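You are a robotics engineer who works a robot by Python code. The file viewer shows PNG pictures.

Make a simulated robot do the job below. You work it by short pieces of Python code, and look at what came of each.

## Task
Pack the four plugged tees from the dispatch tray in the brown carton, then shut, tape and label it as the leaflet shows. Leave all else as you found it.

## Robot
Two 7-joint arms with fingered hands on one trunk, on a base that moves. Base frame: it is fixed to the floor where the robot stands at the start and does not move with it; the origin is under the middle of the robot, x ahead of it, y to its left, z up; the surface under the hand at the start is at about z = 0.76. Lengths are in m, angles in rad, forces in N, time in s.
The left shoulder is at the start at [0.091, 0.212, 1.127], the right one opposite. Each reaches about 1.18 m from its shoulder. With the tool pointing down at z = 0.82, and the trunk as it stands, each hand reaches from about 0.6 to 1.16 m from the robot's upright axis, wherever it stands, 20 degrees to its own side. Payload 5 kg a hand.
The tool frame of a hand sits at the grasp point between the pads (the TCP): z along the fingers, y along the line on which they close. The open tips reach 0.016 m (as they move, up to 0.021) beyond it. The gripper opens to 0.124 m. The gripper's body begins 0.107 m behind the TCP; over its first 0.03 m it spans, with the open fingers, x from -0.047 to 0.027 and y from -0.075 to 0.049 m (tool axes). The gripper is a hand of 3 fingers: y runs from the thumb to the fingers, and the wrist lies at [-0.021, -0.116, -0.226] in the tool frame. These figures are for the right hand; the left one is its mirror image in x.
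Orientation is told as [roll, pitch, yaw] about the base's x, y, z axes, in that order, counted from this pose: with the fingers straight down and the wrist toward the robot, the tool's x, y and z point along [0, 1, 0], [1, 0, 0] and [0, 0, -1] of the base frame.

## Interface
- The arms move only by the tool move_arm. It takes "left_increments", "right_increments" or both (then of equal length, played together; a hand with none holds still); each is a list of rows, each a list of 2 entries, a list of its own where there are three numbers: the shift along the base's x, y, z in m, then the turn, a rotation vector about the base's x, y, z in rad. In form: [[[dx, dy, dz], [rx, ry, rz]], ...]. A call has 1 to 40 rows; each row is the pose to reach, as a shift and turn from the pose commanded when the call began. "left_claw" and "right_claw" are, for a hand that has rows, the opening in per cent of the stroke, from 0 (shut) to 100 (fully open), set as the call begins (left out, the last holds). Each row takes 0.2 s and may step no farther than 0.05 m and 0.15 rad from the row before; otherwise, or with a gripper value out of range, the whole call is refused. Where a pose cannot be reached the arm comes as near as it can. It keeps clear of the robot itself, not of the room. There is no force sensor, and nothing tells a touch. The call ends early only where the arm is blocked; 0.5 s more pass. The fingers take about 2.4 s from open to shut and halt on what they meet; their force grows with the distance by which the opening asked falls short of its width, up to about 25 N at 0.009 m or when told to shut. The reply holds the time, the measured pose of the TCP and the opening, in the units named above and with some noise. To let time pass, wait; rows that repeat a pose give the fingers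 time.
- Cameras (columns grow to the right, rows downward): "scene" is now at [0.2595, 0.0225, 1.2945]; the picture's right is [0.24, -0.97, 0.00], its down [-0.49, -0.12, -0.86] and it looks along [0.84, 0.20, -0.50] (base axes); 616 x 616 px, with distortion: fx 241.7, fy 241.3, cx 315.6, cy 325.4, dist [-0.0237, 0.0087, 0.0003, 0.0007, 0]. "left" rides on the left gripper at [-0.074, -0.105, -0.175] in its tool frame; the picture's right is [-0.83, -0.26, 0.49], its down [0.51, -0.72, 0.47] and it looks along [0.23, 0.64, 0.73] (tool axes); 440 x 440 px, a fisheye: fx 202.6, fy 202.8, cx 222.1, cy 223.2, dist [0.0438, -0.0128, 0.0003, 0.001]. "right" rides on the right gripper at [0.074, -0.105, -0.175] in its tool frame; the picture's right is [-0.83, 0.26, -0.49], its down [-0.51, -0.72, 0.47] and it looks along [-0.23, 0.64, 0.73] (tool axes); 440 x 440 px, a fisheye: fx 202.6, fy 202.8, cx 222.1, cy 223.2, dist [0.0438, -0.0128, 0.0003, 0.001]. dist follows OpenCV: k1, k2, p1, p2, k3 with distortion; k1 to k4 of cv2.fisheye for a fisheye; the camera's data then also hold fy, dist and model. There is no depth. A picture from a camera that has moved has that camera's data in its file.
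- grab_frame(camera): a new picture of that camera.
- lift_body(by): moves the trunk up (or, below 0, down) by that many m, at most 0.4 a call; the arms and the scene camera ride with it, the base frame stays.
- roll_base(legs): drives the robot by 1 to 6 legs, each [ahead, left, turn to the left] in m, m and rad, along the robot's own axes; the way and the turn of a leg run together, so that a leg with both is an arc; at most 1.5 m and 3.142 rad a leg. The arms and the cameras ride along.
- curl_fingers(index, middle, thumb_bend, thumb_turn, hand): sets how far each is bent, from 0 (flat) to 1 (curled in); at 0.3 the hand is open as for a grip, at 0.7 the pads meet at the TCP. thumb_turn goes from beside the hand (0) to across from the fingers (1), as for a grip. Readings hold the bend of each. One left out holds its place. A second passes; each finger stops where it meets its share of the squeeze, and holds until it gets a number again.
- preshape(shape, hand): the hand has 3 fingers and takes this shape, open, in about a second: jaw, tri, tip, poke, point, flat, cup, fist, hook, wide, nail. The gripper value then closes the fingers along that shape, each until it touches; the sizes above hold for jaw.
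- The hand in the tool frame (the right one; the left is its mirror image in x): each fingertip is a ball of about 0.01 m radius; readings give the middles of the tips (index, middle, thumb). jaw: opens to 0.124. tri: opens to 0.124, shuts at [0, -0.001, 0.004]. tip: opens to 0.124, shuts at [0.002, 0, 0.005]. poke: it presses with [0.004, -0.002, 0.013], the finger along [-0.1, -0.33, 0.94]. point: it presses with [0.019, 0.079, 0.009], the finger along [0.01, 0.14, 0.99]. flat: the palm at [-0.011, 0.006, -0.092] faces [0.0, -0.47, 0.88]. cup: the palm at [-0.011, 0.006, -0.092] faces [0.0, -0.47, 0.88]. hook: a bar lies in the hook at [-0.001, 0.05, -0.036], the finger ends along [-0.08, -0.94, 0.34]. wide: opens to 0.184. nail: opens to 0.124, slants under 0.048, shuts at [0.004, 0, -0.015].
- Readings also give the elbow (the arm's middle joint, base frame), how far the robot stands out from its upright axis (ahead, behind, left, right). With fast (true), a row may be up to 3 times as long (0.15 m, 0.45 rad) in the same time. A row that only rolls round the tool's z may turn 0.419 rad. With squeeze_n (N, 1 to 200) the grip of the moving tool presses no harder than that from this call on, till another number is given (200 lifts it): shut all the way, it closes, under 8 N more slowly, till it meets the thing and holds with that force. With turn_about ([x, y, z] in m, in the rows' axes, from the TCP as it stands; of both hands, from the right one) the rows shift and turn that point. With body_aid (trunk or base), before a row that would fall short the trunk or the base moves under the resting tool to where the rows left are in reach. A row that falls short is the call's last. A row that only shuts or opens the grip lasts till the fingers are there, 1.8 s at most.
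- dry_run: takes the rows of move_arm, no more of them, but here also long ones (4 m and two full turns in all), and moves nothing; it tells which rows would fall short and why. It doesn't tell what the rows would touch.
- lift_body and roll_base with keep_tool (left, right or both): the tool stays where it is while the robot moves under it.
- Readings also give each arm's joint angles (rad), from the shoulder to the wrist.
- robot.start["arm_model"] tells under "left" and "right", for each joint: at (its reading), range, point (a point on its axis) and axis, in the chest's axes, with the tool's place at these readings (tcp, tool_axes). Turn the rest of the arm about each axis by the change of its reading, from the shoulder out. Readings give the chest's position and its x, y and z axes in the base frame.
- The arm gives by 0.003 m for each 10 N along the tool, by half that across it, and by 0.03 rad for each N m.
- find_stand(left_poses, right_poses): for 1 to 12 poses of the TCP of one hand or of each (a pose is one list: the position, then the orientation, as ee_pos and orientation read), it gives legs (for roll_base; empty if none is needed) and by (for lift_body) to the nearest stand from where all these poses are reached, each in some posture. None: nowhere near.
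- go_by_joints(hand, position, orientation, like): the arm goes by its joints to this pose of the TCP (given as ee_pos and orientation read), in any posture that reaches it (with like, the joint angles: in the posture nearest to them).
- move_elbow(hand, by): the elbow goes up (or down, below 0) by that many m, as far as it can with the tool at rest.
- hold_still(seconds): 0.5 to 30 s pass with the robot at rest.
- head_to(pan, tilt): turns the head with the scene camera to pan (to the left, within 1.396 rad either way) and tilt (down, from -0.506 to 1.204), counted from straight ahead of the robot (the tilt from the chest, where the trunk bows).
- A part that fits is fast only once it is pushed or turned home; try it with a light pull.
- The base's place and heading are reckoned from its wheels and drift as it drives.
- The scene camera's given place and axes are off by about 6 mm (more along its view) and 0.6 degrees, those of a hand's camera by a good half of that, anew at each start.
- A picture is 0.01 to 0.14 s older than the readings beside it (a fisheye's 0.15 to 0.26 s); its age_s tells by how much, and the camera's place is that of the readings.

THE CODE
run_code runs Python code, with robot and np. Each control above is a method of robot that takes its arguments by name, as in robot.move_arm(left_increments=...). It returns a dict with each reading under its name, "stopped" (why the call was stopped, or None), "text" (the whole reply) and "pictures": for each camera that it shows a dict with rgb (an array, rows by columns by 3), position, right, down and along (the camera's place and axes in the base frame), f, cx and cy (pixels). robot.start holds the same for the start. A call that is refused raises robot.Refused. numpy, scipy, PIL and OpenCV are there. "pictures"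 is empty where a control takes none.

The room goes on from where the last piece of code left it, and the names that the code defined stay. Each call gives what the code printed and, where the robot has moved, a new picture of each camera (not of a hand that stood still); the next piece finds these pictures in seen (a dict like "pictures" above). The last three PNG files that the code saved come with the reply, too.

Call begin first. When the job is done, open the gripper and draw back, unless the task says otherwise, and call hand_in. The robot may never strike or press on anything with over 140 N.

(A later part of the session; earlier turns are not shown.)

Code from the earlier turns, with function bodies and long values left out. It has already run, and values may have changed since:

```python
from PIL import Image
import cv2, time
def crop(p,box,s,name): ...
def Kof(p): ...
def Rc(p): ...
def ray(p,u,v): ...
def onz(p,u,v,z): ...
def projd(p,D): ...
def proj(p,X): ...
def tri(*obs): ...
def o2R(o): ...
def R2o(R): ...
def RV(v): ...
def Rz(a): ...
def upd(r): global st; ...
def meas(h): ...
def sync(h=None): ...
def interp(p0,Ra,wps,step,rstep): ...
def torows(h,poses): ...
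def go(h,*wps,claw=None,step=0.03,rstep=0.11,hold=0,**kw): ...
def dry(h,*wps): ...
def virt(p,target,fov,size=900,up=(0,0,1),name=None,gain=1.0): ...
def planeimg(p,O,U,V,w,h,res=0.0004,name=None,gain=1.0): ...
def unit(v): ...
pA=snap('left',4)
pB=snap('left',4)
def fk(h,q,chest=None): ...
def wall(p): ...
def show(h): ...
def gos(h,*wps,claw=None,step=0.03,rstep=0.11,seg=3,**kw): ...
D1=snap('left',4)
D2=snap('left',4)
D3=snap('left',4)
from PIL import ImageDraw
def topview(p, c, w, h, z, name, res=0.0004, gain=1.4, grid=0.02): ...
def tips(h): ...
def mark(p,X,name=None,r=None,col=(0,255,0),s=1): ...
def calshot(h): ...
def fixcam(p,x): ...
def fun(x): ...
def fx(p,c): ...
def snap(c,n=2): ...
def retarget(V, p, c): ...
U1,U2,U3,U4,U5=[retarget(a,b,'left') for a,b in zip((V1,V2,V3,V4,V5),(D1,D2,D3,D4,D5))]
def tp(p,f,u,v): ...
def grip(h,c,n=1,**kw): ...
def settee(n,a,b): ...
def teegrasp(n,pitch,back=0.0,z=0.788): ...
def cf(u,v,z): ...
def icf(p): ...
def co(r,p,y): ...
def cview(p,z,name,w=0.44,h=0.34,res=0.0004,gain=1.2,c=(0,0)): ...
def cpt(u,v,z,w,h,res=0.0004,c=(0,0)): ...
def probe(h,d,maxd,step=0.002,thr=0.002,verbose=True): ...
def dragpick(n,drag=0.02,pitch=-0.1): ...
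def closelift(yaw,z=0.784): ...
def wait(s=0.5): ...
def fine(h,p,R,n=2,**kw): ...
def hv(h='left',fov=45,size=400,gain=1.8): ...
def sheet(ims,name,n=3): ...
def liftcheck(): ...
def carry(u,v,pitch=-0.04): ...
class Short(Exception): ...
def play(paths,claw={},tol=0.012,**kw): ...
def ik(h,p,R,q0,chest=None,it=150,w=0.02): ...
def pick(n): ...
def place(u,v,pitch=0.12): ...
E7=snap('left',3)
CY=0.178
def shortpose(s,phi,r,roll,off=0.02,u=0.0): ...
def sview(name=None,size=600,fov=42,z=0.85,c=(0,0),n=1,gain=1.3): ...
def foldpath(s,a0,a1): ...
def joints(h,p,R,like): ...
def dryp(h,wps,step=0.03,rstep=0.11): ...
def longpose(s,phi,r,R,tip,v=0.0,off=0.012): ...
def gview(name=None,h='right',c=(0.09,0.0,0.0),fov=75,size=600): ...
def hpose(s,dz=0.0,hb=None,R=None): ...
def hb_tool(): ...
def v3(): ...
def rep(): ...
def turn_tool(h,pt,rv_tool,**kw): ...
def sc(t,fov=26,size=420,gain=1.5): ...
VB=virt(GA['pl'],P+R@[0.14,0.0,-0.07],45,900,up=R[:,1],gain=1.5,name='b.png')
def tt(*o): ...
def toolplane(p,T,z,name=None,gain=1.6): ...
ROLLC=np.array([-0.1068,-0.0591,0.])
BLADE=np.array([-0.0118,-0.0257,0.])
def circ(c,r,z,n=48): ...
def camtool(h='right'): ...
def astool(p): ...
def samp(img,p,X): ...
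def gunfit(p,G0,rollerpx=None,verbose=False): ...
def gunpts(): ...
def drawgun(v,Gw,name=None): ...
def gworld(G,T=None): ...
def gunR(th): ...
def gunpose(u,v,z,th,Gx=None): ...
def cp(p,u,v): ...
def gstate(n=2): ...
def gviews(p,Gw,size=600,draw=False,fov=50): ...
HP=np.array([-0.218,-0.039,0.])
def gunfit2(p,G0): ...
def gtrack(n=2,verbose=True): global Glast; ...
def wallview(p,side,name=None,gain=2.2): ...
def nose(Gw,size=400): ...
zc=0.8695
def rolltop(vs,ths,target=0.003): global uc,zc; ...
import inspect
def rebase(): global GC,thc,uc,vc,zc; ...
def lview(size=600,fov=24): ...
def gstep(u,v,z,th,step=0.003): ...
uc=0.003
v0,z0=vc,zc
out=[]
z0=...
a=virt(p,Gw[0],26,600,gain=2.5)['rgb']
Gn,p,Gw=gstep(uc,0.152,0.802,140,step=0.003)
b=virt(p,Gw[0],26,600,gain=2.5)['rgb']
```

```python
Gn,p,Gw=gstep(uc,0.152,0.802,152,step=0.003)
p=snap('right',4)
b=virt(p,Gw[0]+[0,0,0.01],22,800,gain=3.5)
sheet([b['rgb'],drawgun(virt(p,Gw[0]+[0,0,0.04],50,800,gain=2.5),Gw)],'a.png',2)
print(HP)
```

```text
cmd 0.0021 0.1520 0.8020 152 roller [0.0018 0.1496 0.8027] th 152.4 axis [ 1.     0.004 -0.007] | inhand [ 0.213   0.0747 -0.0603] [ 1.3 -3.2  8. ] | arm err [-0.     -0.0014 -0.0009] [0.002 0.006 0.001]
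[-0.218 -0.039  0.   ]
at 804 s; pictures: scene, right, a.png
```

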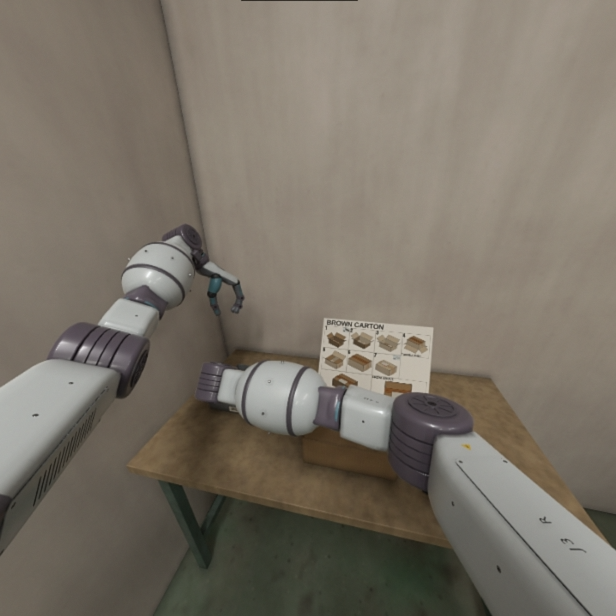

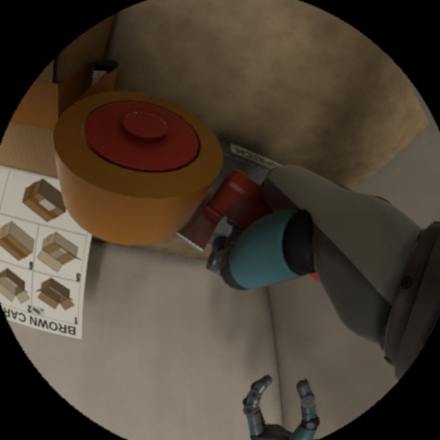

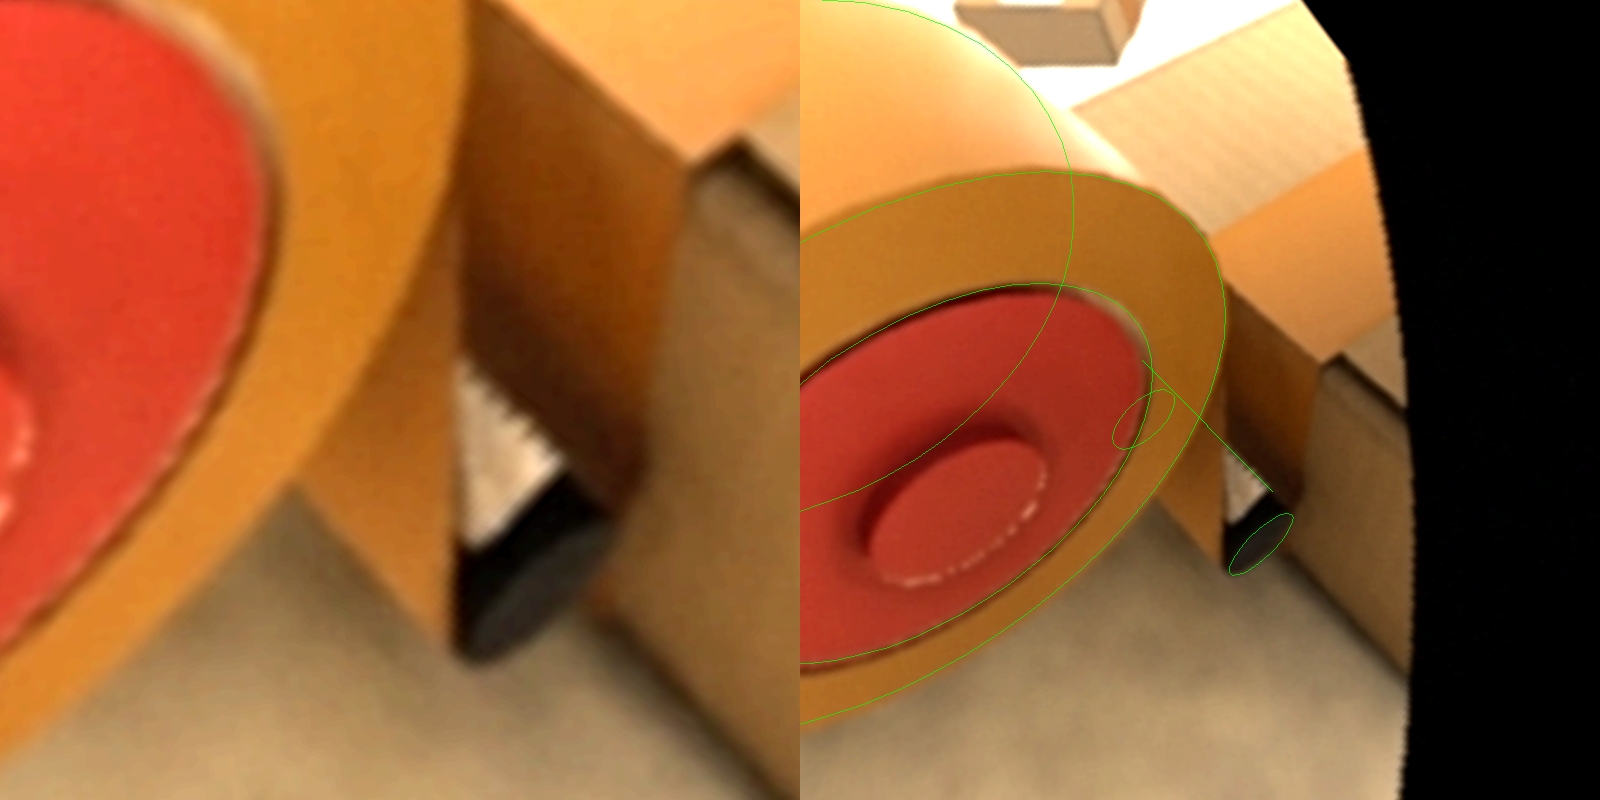

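```python
def onv(v_,px,vv):
    d=ray(v_,*px) if len(inspect.signature(ray).parameters)>2 else ray(v_,px)
    d=np.array(d).reshape(-1)[-3:]
    o=v_['position']; n=Rz(CY)@[0,1,0]; t=(cf(0,vv,0)-o)@n/(d@n); return icf(o+t*d)
for px in [(645,480),(690,165),(610,615),(665,330)]: print(px,onv(b,px,0.131).round(4))
def pics():
    out={}
    for k,v_ in list(globals().items()):
        if isinstance(v_,dict) and 'rgb' in v_: out[k]=v_
        elif isinstance(v_,(list,tuple)):
            for i,x in enumerate(v_[:20]):
                if isinstance(x,dict) and 'rgb' in x: out['%s[%d]'%(k,i)]=x
        elif isinstance(v_,dict):
            for i,x in list(v_.items())[:30]:
                if isinstance(x,dict) and 'rgb' in x: out['%s[%r]'%(k,i)]=x
    return out
PP=pics()
for k,v_ in PP.items(): print(k,v_['rgb'].shape,np.round(v_['position'],2))
```

```text
(645, 480) [-0.0216  0.131   0.805 ]
(690, 165) [-0.0191  0.131   0.8637]
(610, 615) [-0.0205  0.131   0.7656]
(665, 330) [-0.0201  0.131   0.836 ]
seen['scene'] (616, 616, 3) [ 0.14 -0.02  1.43]
seen['right'] (440, 440, 3) [0.52 0.28 1.02]
seen['left'] (440, 440, 3) [0.65 0.55 1.3 ]
S (616, 616, 3) [0.26 0.02 1.29]
Rr (440, 440, 3) [ 0.55 -0.15  1.15]
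Ll (440, 440, 3) [0.61 0.38 1.11]
p (440, 440, 3) [0.52 0.28 1.02]
R2 (440, 440, 3) [ 0.72 -0.03  1.24]
pA (440, 440, 3) [0.78 0.13 1.1 ]
pB (440, 440, 3) [ 0.8  -0.03  1.1 ]
pC (440, 440, 3) [0.63 0.38 1.2 ]
H1 (616, 616, 3) [0.2  0.08 1.27]
H2 (616, 616, 3) [ 0.21 -0.07  1.27]
H3 (616, 616, 3) [0.23 0.03 1.25]
H4 (616, 616, 3) [0.16 0.02 1.49]
D1 (440, 440, 3) [0.46 0.48 1.06]
D2 (440, 440, 3) [0.5  0.52 1.02]
D3 (440, 440, 3) [0.38 0.45 0.96]
D4 (440, 440, 3) [0.43 0.39 1.03]
V4 (900, 900, 3) [0.43 0.39 1.03]
D5 (440, 440, 3) [0.58 0.42 1.05]
V5 (900, 900, 3) [0.58 0.42 1.05]
V1 (1000, 1000, 3) [0.46 0.48 1.06]
V2 (900, 900, 3) [0.5  0.52 1.02]
V3 (900, 900, 3) [0.38 0.45 0.96]
T1 (440, 440, 3) [0.75 0.52 1.08]
C1 (440, 440, 3) [0.69 0.1  1.19]
VC1 (1000, 1000, 3) [0.69 0.1  1.19]
C2 (440, 440, 3) [0.57 0.18 1.17]
VC2 (1000, 1000, 3) [0.57 0.18 1.17]
S1 (616, 616, 3) [ 0.12 -0.02  1.39]
b (800, 800, 3) [0.52 0.28 1.02]
s (616, 616, 3) [ 0.13 -0.02  1.43]
W1 (1000, 1000, 3) [0.69 0.1  1.19]
W2 (1000, 1000, 3) [0.57 0.19 1.17]
U1 (1000, 1000, 3) [0.46 0.48 1.06]
U2 (900, 900, 3) [0.5  0.52 1.02]
U3 (900, 900, 3) [0.38 0.45 0.96]
U4 (900, 900, 3) [0.43 0.39 1.02]
U5 (900, 900, 3) [0.58 0.42 1.05]
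E1 (440, 440, 3) [0.64 0.38 1.09]
E2 (440, 440, 3) [0.71 0.51 1.06]
E3 (440, 440, 3) [0.69 0.43 1.07]
pa (440, 440, 3) [0.55 0.05 1.  ]
pb (440, 440, 3) [0.59 0.11 1.14]
E4 (440, 440, 3) [0.74 0.4  1.04]
E5 (440, 440, 3) [0.71 0.39 1.04]
E6 (440, 440, 3) [0.71 0.47 1.05]
E7 (440, 440, 3) [0.69 0.5  1.05]
GP0 (440, 440, 3) [0.44 0.44 0.96]
GP1 (440, 440, 3) [0.44 0.45 0.96]
pl (440, 440, 3) [0.52 0.12 1.06]
pr (440, 440, 3) [0.5  0.31 1.16]
HO['pr'] (440, 440, 3) [0.44 0.44 1.  ]
HO['pl'] (440, 440, 3) [0.4  0.41 1.08]
GA['pr'] (440, 440, 3) [0.45 0.44 1.  ]
GA['pl'] (440, 440, 3) [0.59 0.52 1.26]
GA['ps'] (616, 616, 3) [ 0.13 -0.02  1.43]
VA (900, 900, 3) [0.45 0.44 1.  ]
VB (900, 900, 3) [0.59 0.52 1.26]
L (440, 440, 3) [0.71 0.49 1.27]
at 804 s; pictures: none, as the robot has not moved
```

```python
sheet([cv2.resize(x['rgb'],(600,600)) for x in (U1,U2,U3,U4,U5,VB)],'a.png',3)
# leaflet from earlier close pictures
sheet([cv2.resize(x['rgb'],(880,880),interpolation=cv2.INTER_CUBIC) for x in (pA,pB)],'b.png',2)
```

```text
at 804 s; pictures: a.png, b.png
```

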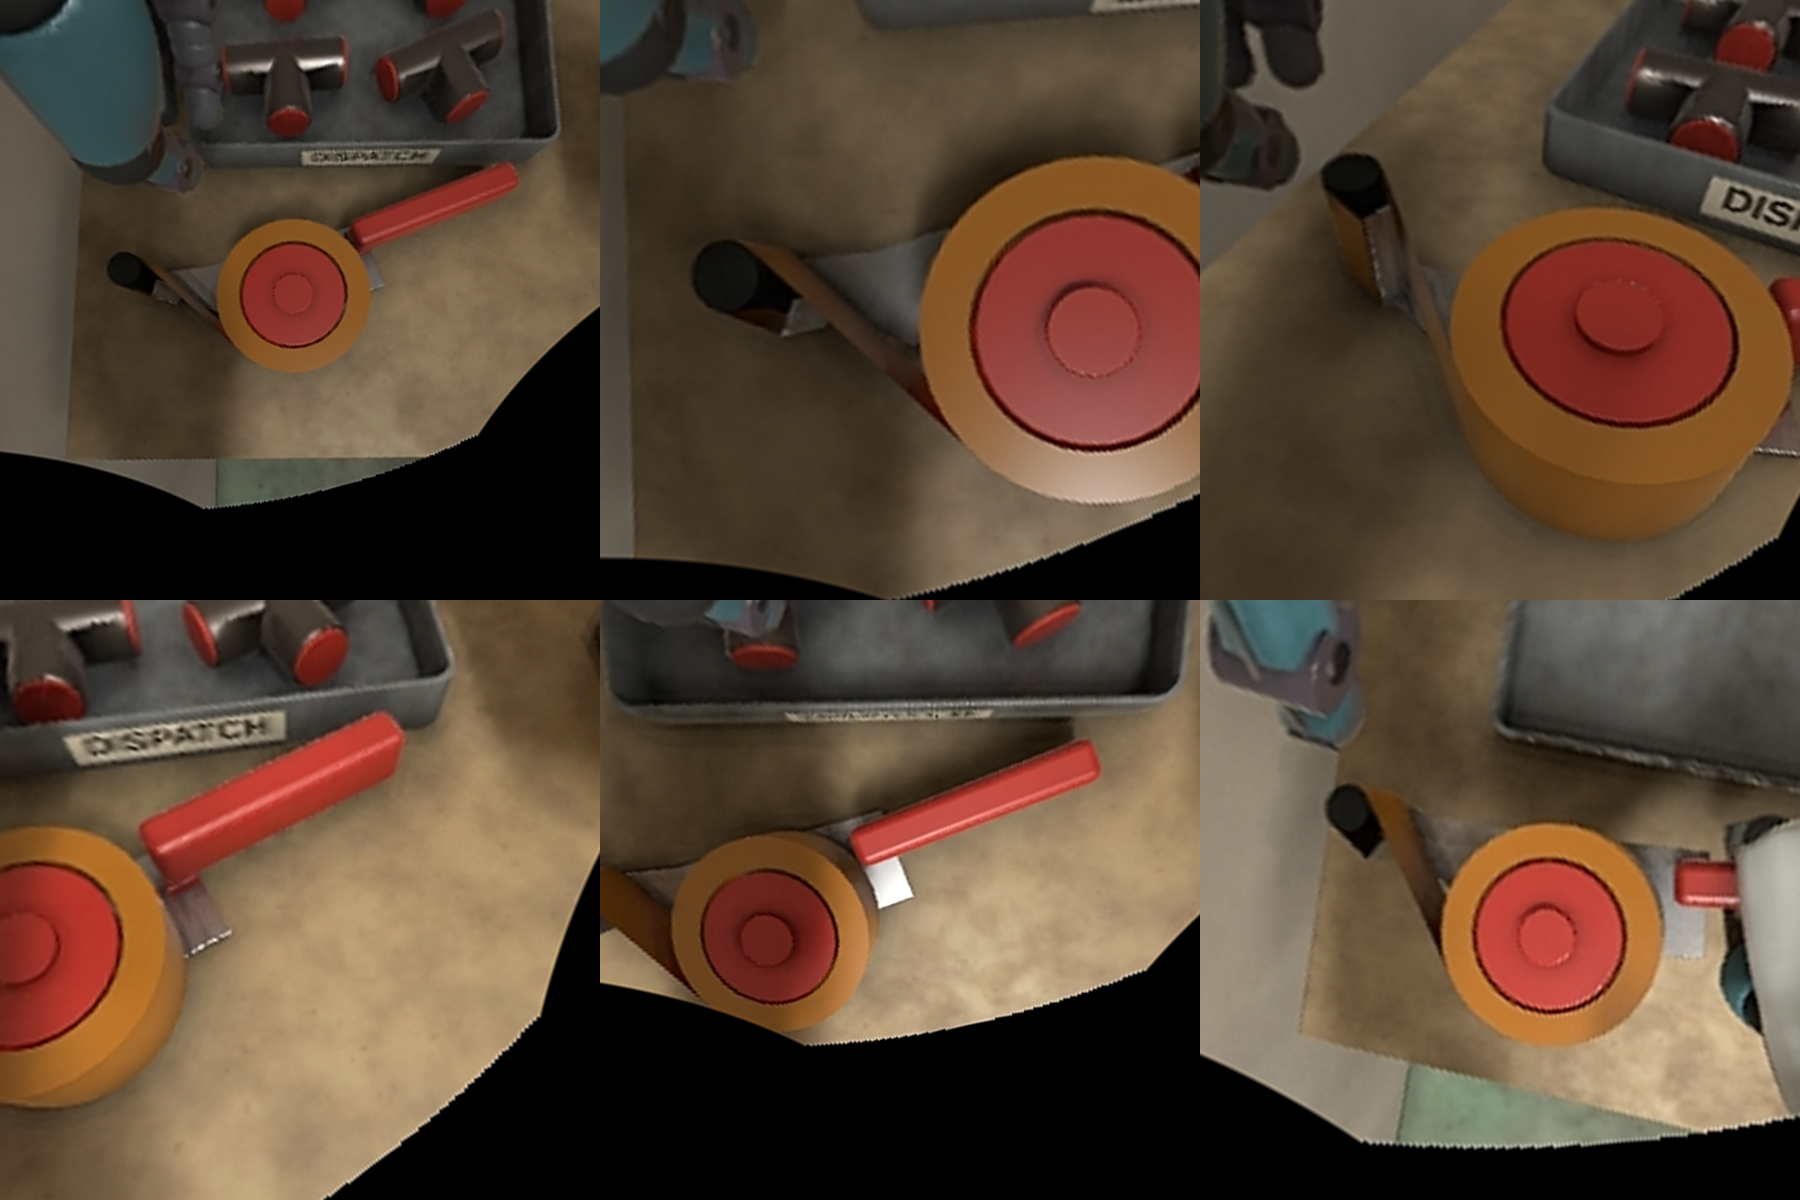

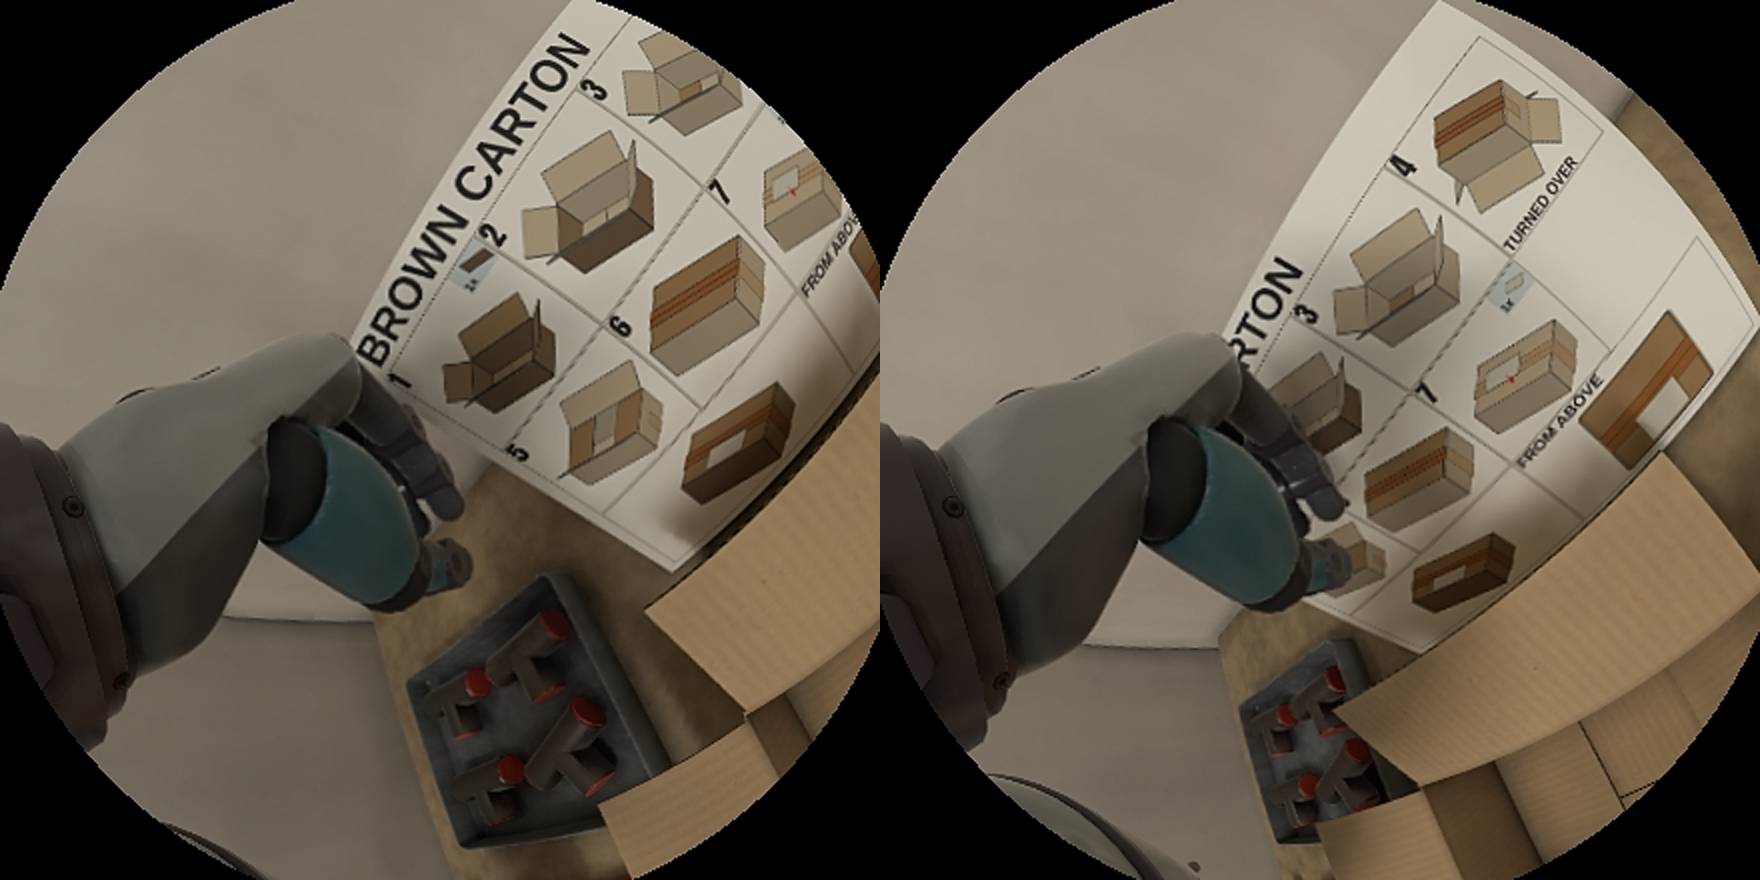

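```python
ro=np.array([0.491,0.615]); rc=np.array([0.4945,0.4932])
a_w=np.arctan2(*(rc-ro)[::-1]); a_g=np.arctan2(ROLLC[1],ROLLC[0]) if len(ROLLC)>=2 else None
print(a_w,a_g)
# gun frame x,y in the world (seen from above the roll side); try both handedness
def gunplane(pic,z,sgn):
    ax=a_w-sgn*a_g; X=np.array([np.cos(ax),np.sin(ax),0]); Y=sgn*np.array([-np.sin(ax),np.cos(ax),0])
    O=np.r_[ro,z]+0.03*X+0.03*Y; res=0.0002
    I=Image.fromarray(planeimg(pic,O,-X,-Y,0.16,0.13,res,None,2.2)); d=ImageDraw.Draw(I,'RGBA')
    for x in np.arange(-0.12,0.031,0.02):
        d.line([((0.03-x)/res,0),((0.03-x)/res,I.height)],fill=(0,255,255,50)); d.text(((0.03-x)/res+2,2),'%.2f'%x,fill=(255,255,0,255))
    for y in np.arange(-0.1,0.031,0.02):
        d.line([(0,(0.03-y)/res),(I.width,(0.03-y)/res)],fill=(0,255,255,50)); d.text((2,(0.03-y)/res-10),'%.2f'%y,fill=(255,255,0,255))
    return np.array(I),X
for s_ in (1,-1): print(s_,gunplane(D2,0.763,s_)[1])
sg=[s_ for s_ in (1,-1) if gunplane(D2,0.763,s_)[1][0]<0][0]
sheet([gunplane(x,0.763,sg)[0] for x in (D1,D2,D3,E7)],'a.png',2)
```

```text
-1.542068600048667 -2.636165190850463
1 [0.4588 0.8885 0.    ]
-1 [-0.5091  0.8607  0.    ]
at 804 s; pictures: a.png
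```

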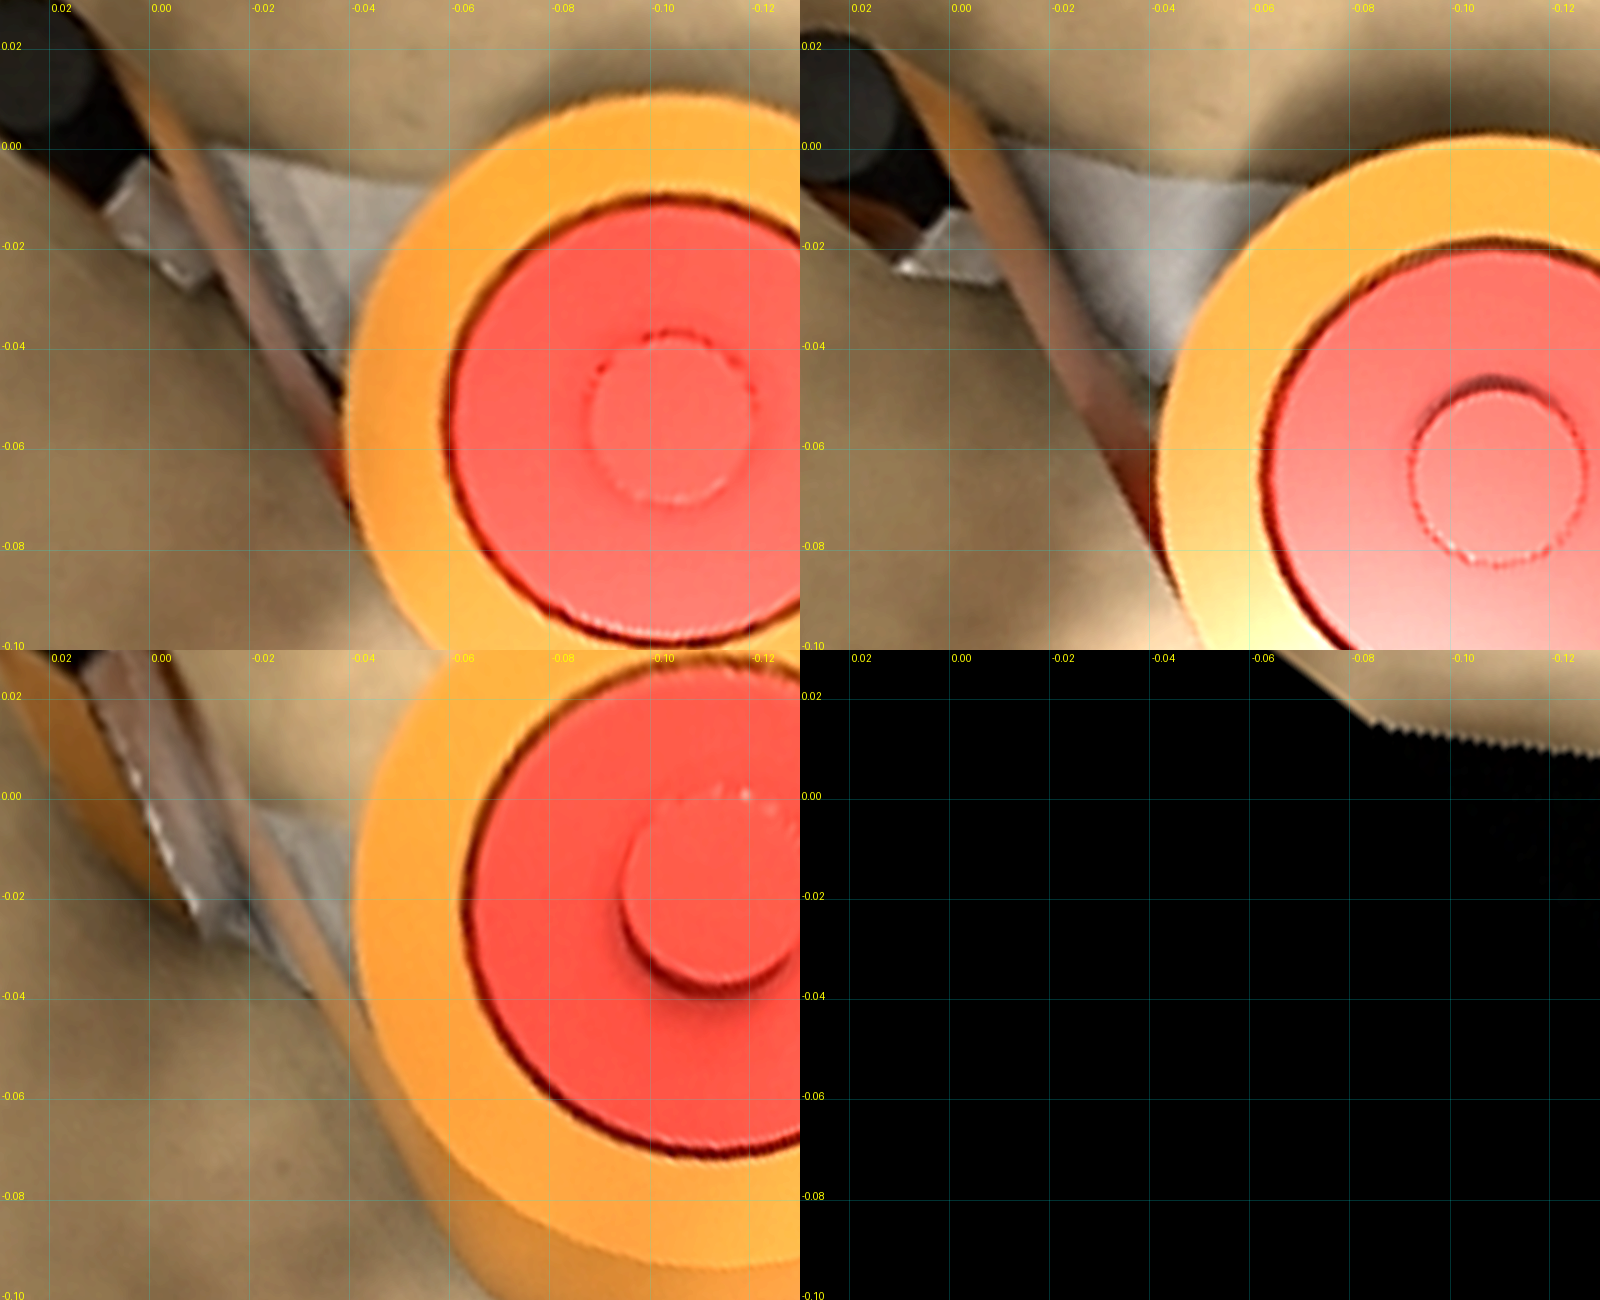

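```python
rebase()
uc=0.002
out=[]
for v,z,th in [(0.151,0.803,135),(0.150,0.803,125),(0.143,0.803,124),(0.138,0.803,124),(0.136,0.799,124),(0.136,0.795,124.5),(0.136,0.792,125)]:
    Gn,p,Gw=gstep(uc,v,z,th,step=0.003)
    if z<0.8: out.append(virt(p,Gw[0],26,600,gain=2.5)['rgb'])
sheet(out,'a.png',3)
```

```text
roller [0.0018 0.1496 0.8028] th 152.4 axis [ 1.     0.003 -0.006] | inhand [ 0.213   0.0746 -0.0604] [ 1.4 -3.2  8. ] | arm err [-0.     -0.0014 -0.0009] [0.002 0.006 0.001]
cmd roller [0.0024 0.1508 0.8036] th 152.5 axis [1.    0.002 0.   ]
cmd 0.0020 0.1510 0.8030 135 roller [0.0005 0.151  0.8057] th 135.3 axis [ 1.     0.005 -0.006] | inhand [ 0.2131  0.0737 -0.0604] [ 1.3 -3.3  7.7] | arm err [-0.0006  0.0009  0.0015] [-0.001  0.006  0.002]
cmd 0.0020 0.1500 0.8030 125 roller [0.     0.1476 0.8047] th 125.7 axis [ 1.     0.006 -0.006] | inhand [ 0.2134  0.0726 -0.0604] [ 1.4 -3.4  7.4] | arm err [-0.0007  0.0001 -0.0002] [-0.002  0.008  0.004]
cmd 0.0020 0.1430 0.8030 124 roller [0.0004 0.1494 0.8018] th 122.8 axis [ 1.     0.005 -0.003] | inhand [ 0.2123  0.0769 -0.0587] [ 1.2 -3.9  8.6] | arm err [-0.0006  0.0019 -0.0001] [ 0.009  0.011 -0.005]
cmd 0.0020 0.1380 0.8030 124 roller [0.0001 0.1499 0.8041] th 121.6 axis [ 1.    -0.001  0.001] | inhand [ 0.2117  0.0786 -0.0577] [ 1.4 -4.1  9.1] | arm err [-0.0012  0.0029  0.0038] [ 0.022  0.012 -0.009]
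cmd 0.0020 0.1360 0.7990 124 roller [0.0007 0.1516 0.8023] th 121.4 axis [ 1.    -0.    -0.001] | inhand [ 0.2115  0.0787 -0.057 ] [ 1.3 -4.2  9.1] | arm err [-0.0005  0.0056  0.006 ] [ 0.025  0.015 -0.012]
cmd 0.0020 0.1360 0.7950 124 roller [-0.001   0.1518  0.8009] th 122.4 axis [1.    0.003 0.002] | inhand [ 0.2116  0.0775 -0.0561] [ 1.2 -4.5  8.8] | arm err [-0.003   0.0073  0.0079] [ 0.023  0.016 -0.013]
cmd 0.0020 0.1360 0.7920 125 roller [-0.0019  0.1504  0.7993] th 123.2 axis [ 1.     0.    -0.008] | inhand [ 0.2121  0.076  -0.0566] [ 1.1 -4.4  8.4] | arm err [-0.002   0.0067  0.0083] [ 0.024  0.021 -0.016]
at 816 s; pictures: scene, right, a.png
```

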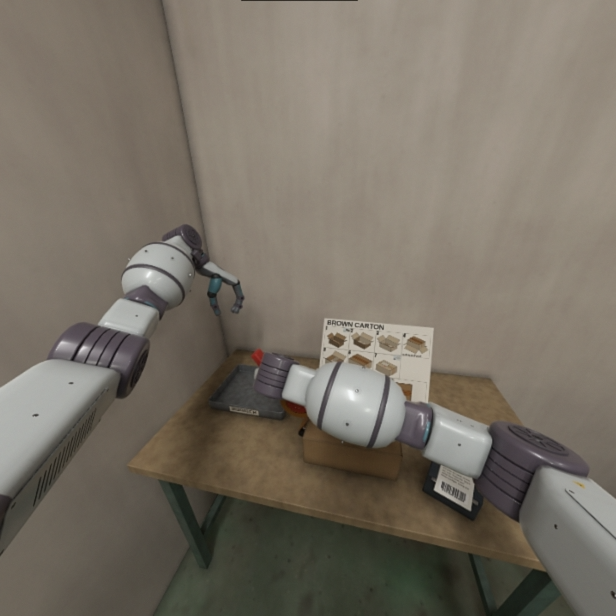

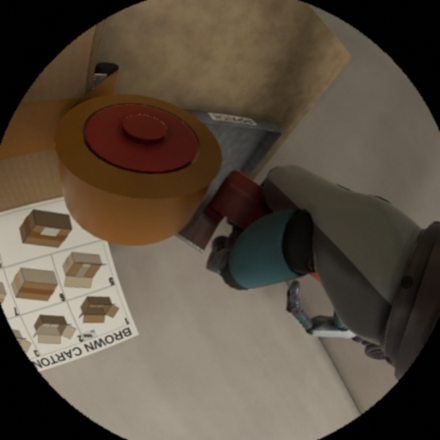

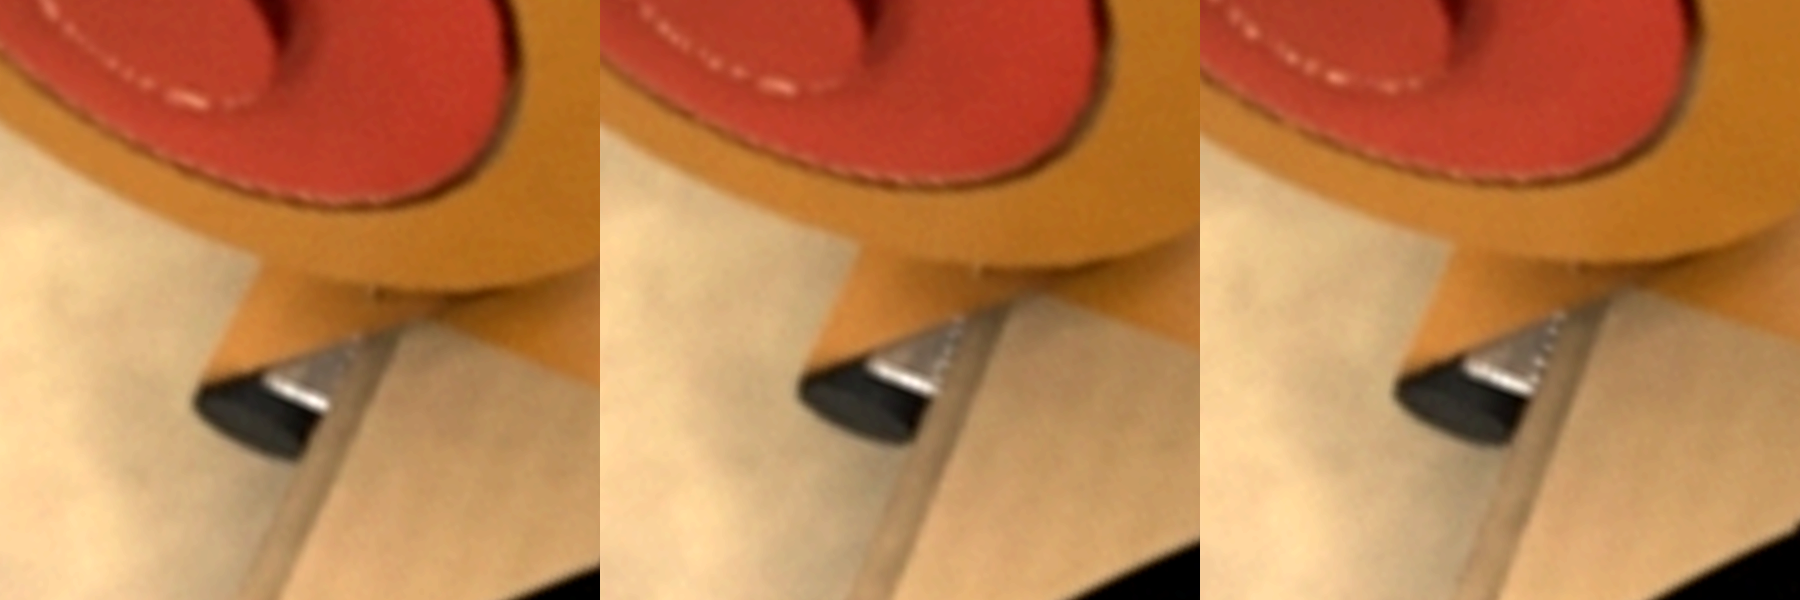

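```python
out=[]
def blade(Gw): return icf(Gw[0]+Gw[1]@np.r_[BLADE[:2],0])
for v,z,th in [(0.146,0.803,125),(0.150,0.810,125),(0.144,0.810,124),(0.140,0.810,124),(0.136,0.810,124)]:
    Gn,p,Gw=gstep(uc,v,z,th,step=0.003); print('   blade',blade(Gw).round(4))
    if v<0.145: out.append(virt(p,Gw[0],26,600,gain=2.5)['rgb'])
sheet(out,'a.png',3)
```

```text
cmd 0.0020 0.1460 0.8030 125 roller [0.     0.1478 0.803 ] th 124.4 axis [ 1.     0.003 -0.001] | inhand [ 0.2129  0.075  -0.0595] [ 1.3 -3.6  8.1] | arm err [-0.0017 -0.0003  0.0005] [ 0.008  0.005 -0.002]
   blade [0.0001 0.1333 0.8272]
cmd 0.0020 0.1500 0.8100 125 roller [0.0015 0.1485 0.8112] th 125.4 axis [ 1.     0.002 -0.001] | inhand [ 0.2133  0.0729 -0.0601] [ 1.4 -3.4  7.5] | arm err [ 0.0001 -0.0002  0.    ] [ 0.001  0.005 -0.   ]
   blade [0.0015 0.1344 0.8357]
cmd 0.0020 0.1440 0.8100 124 roller [0.0011 0.1466 0.8106] th 123.3 axis [ 1.     0.004 -0.003] | inhand [ 0.2128  0.0752 -0.0594] [ 1.2 -3.6  8.1] | arm err [-0.0003  0.0003  0.0012] [ 0.009  0.006 -0.002]
   blade [0.0013 0.1317 0.8346]
cmd 0.0020 0.1400 0.8100 124 roller [0.0001 0.1485 0.8082] th 122.4 axis [1.    0.001 0.001] | inhand [ 0.212   0.0772 -0.0586] [ 1.3 -3.9  8.7] | arm err [-0.0014  0.0023 -0.    ] [ 0.015  0.008 -0.007]
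   blade [0.0001 0.1331 0.832 ]
cmd 0.0020 0.1360 0.8100 124 roller [-0.0001  0.1476  0.8073] th 121.6 axis [1.    0.002 0.003] | inhand [ 0.2117  0.0787 -0.0581] [ 1.3 -3.9  9.1] | arm err [-0.0023  0.0026  0.0005] [ 0.023  0.007 -0.007]
   blade [-0.0001  0.1319  0.8308]
at 822 s; pictures: scene, right, a.png
```

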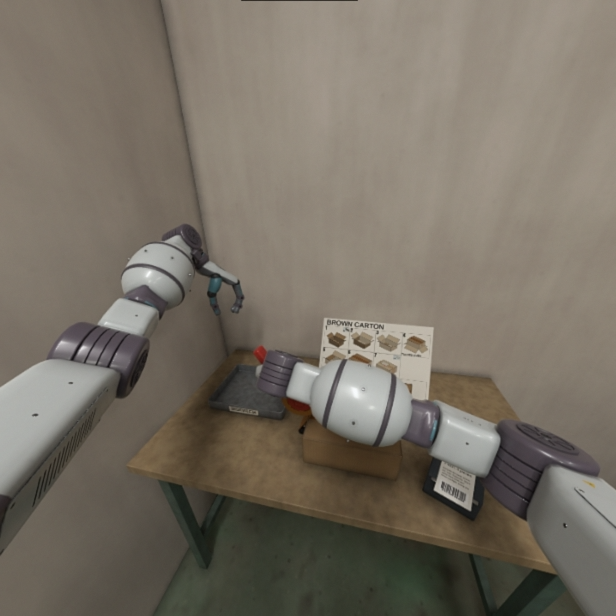

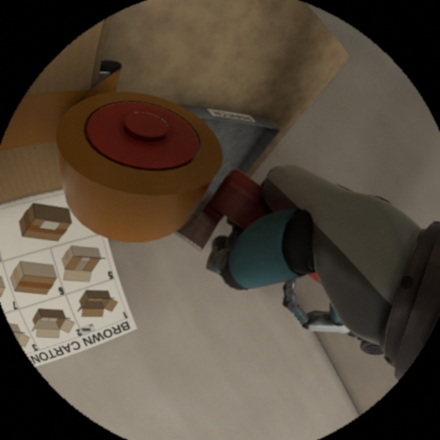

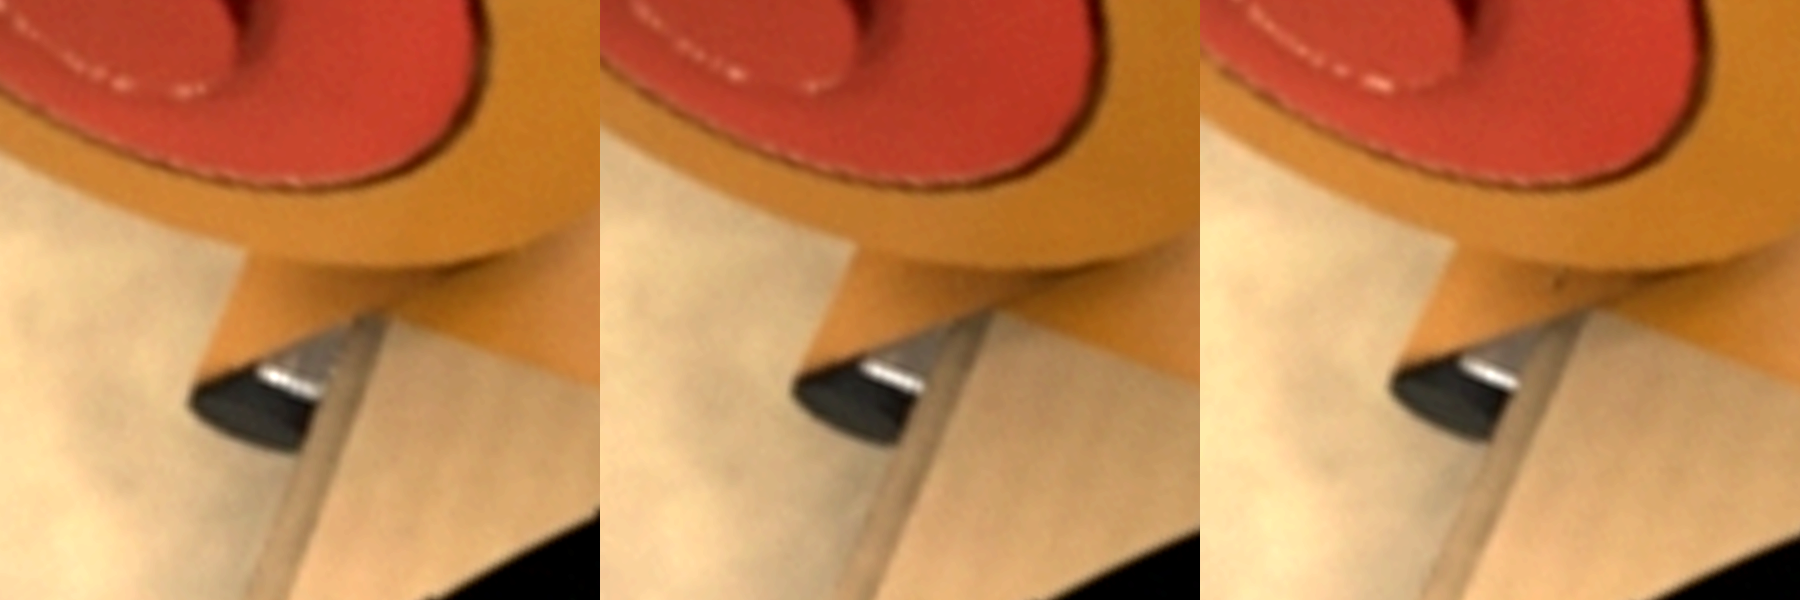

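```python
Gn,p,Gw=gstep(uc,0.150,0.810,125,step=0.003)
Gn,p,Gw=gstep(uc,0.156,0.810,150,step=0.003)
p=snap('right',4)
b=virt(p,Gw[0]+[0,0,0.01],22,800,gain=3.5)
sheet([b['rgb'],virt(snap('scene',4),Gw[0],10,800,gain=1.8)['rgb']],'a.png',2)
```

```text
cmd 0.0020 0.1500 0.8100 125 roller [0.0024 0.1477 0.8102] th 125.7 axis [1.    0.003 0.001] | inhand [ 0.2132  0.0729 -0.0601] [ 1.3 -3.5  7.5] | arm err [ 0.0008 -0.0001 -0.0015] [-0.005  0.003 -0.002]
cmd 0.0020 0.1560 0.8100 150 roller [0.001  0.1579 0.8102] th 149.9 axis [ 1.     0.001 -0.01 ] | inhand [ 0.213   0.0741 -0.0606] [ 1.2 -3.2  7.8] | arm err [ 0.0001  0.0015 -0.    ] [ 0.004  0.006 -0.   ]
at 832 s; pictures: scene, right, a.png
```

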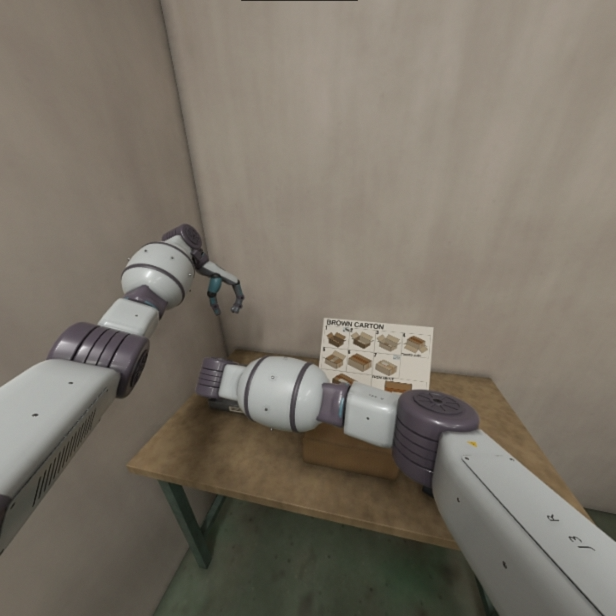

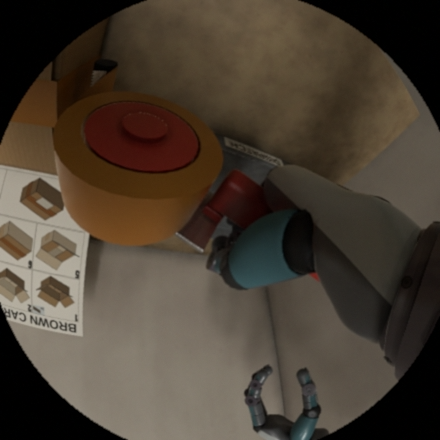

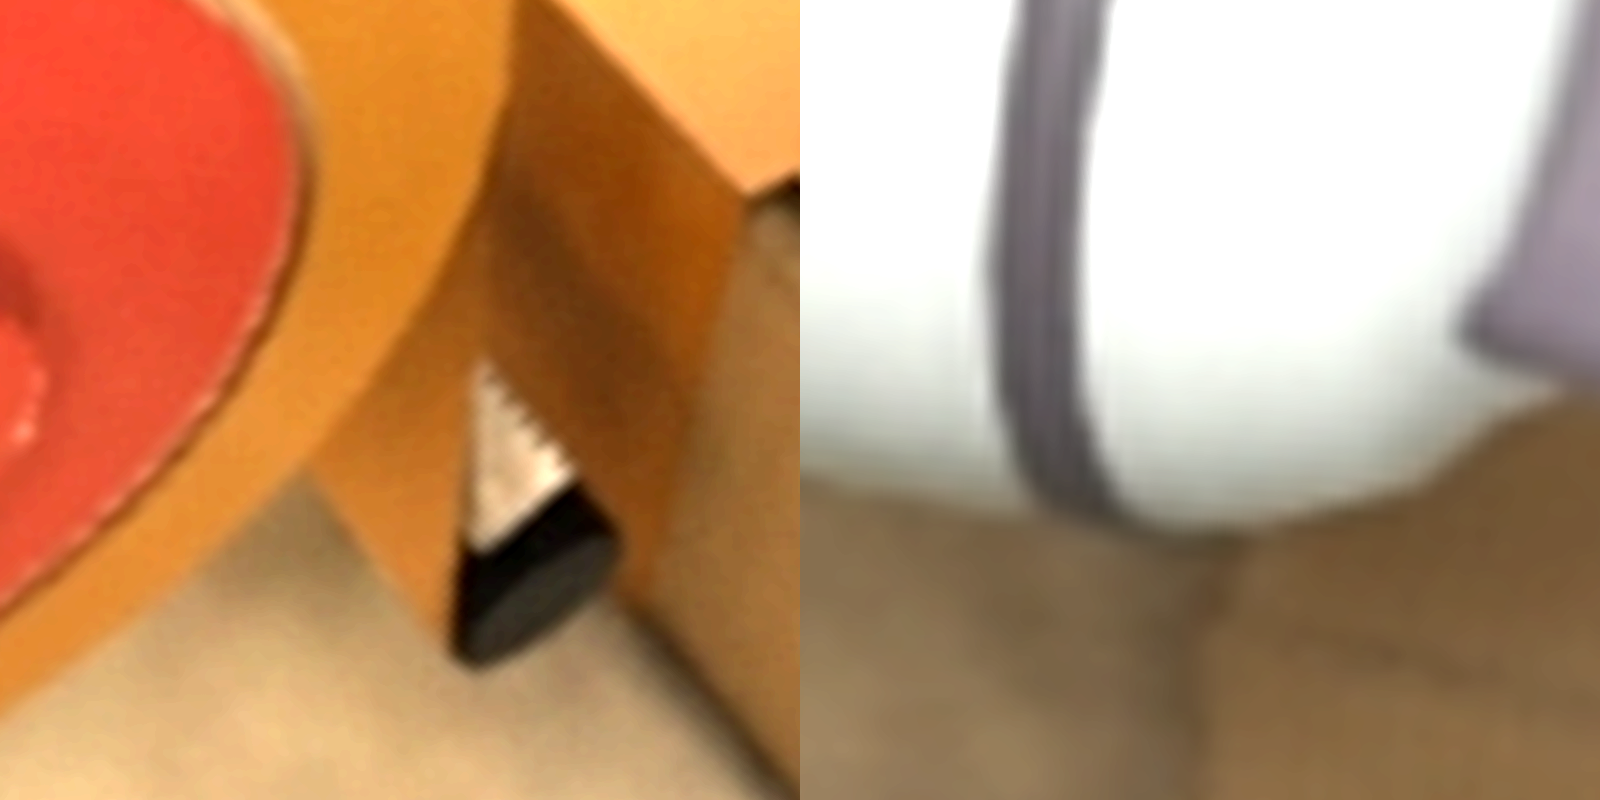

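```python
Gn,p,Gw=gstep(uc,0.170,0.815,150,step=0.004)
p=snap('right',4)
a=virt(p,cf(0,0.15,0.82),30,600,gain=3.0)
Gn,p,Gw=gstep(uc,0.185,0.83,145,step=0.004)
p=snap('right',4)
b=virt(p,cf(0,0.15,0.82),30,600,gain=3.0)
sheet([a['rgb'],b['rgb'],lview()],'a.png',3)
wallview(p,1,'b.png',gain=3.0);
```

```text
cmd 0.0020 0.1700 0.8150 150 roller [0.0011 0.172  0.8157] th 150.0 axis [ 1.     0.003 -0.009] | inhand [ 0.2131  0.0738 -0.0605] [ 1.2 -3.3  7.8] | arm err [0.0002 0.0017 0.0003] [ 0.004  0.006 -0.   ]
cmd 0.0020 0.1850 0.8300 145 roller [0.003  0.1843 0.8332] th 145.5 axis [ 1.     0.003 -0.006] | inhand [ 0.2133  0.0729 -0.0605] [ 1.3 -3.3  7.5] | arm err [0.002  0.0007 0.0011] [-0.002  0.006  0.001]
at 835 s; pictures: scene, right, a.png, b.png
```

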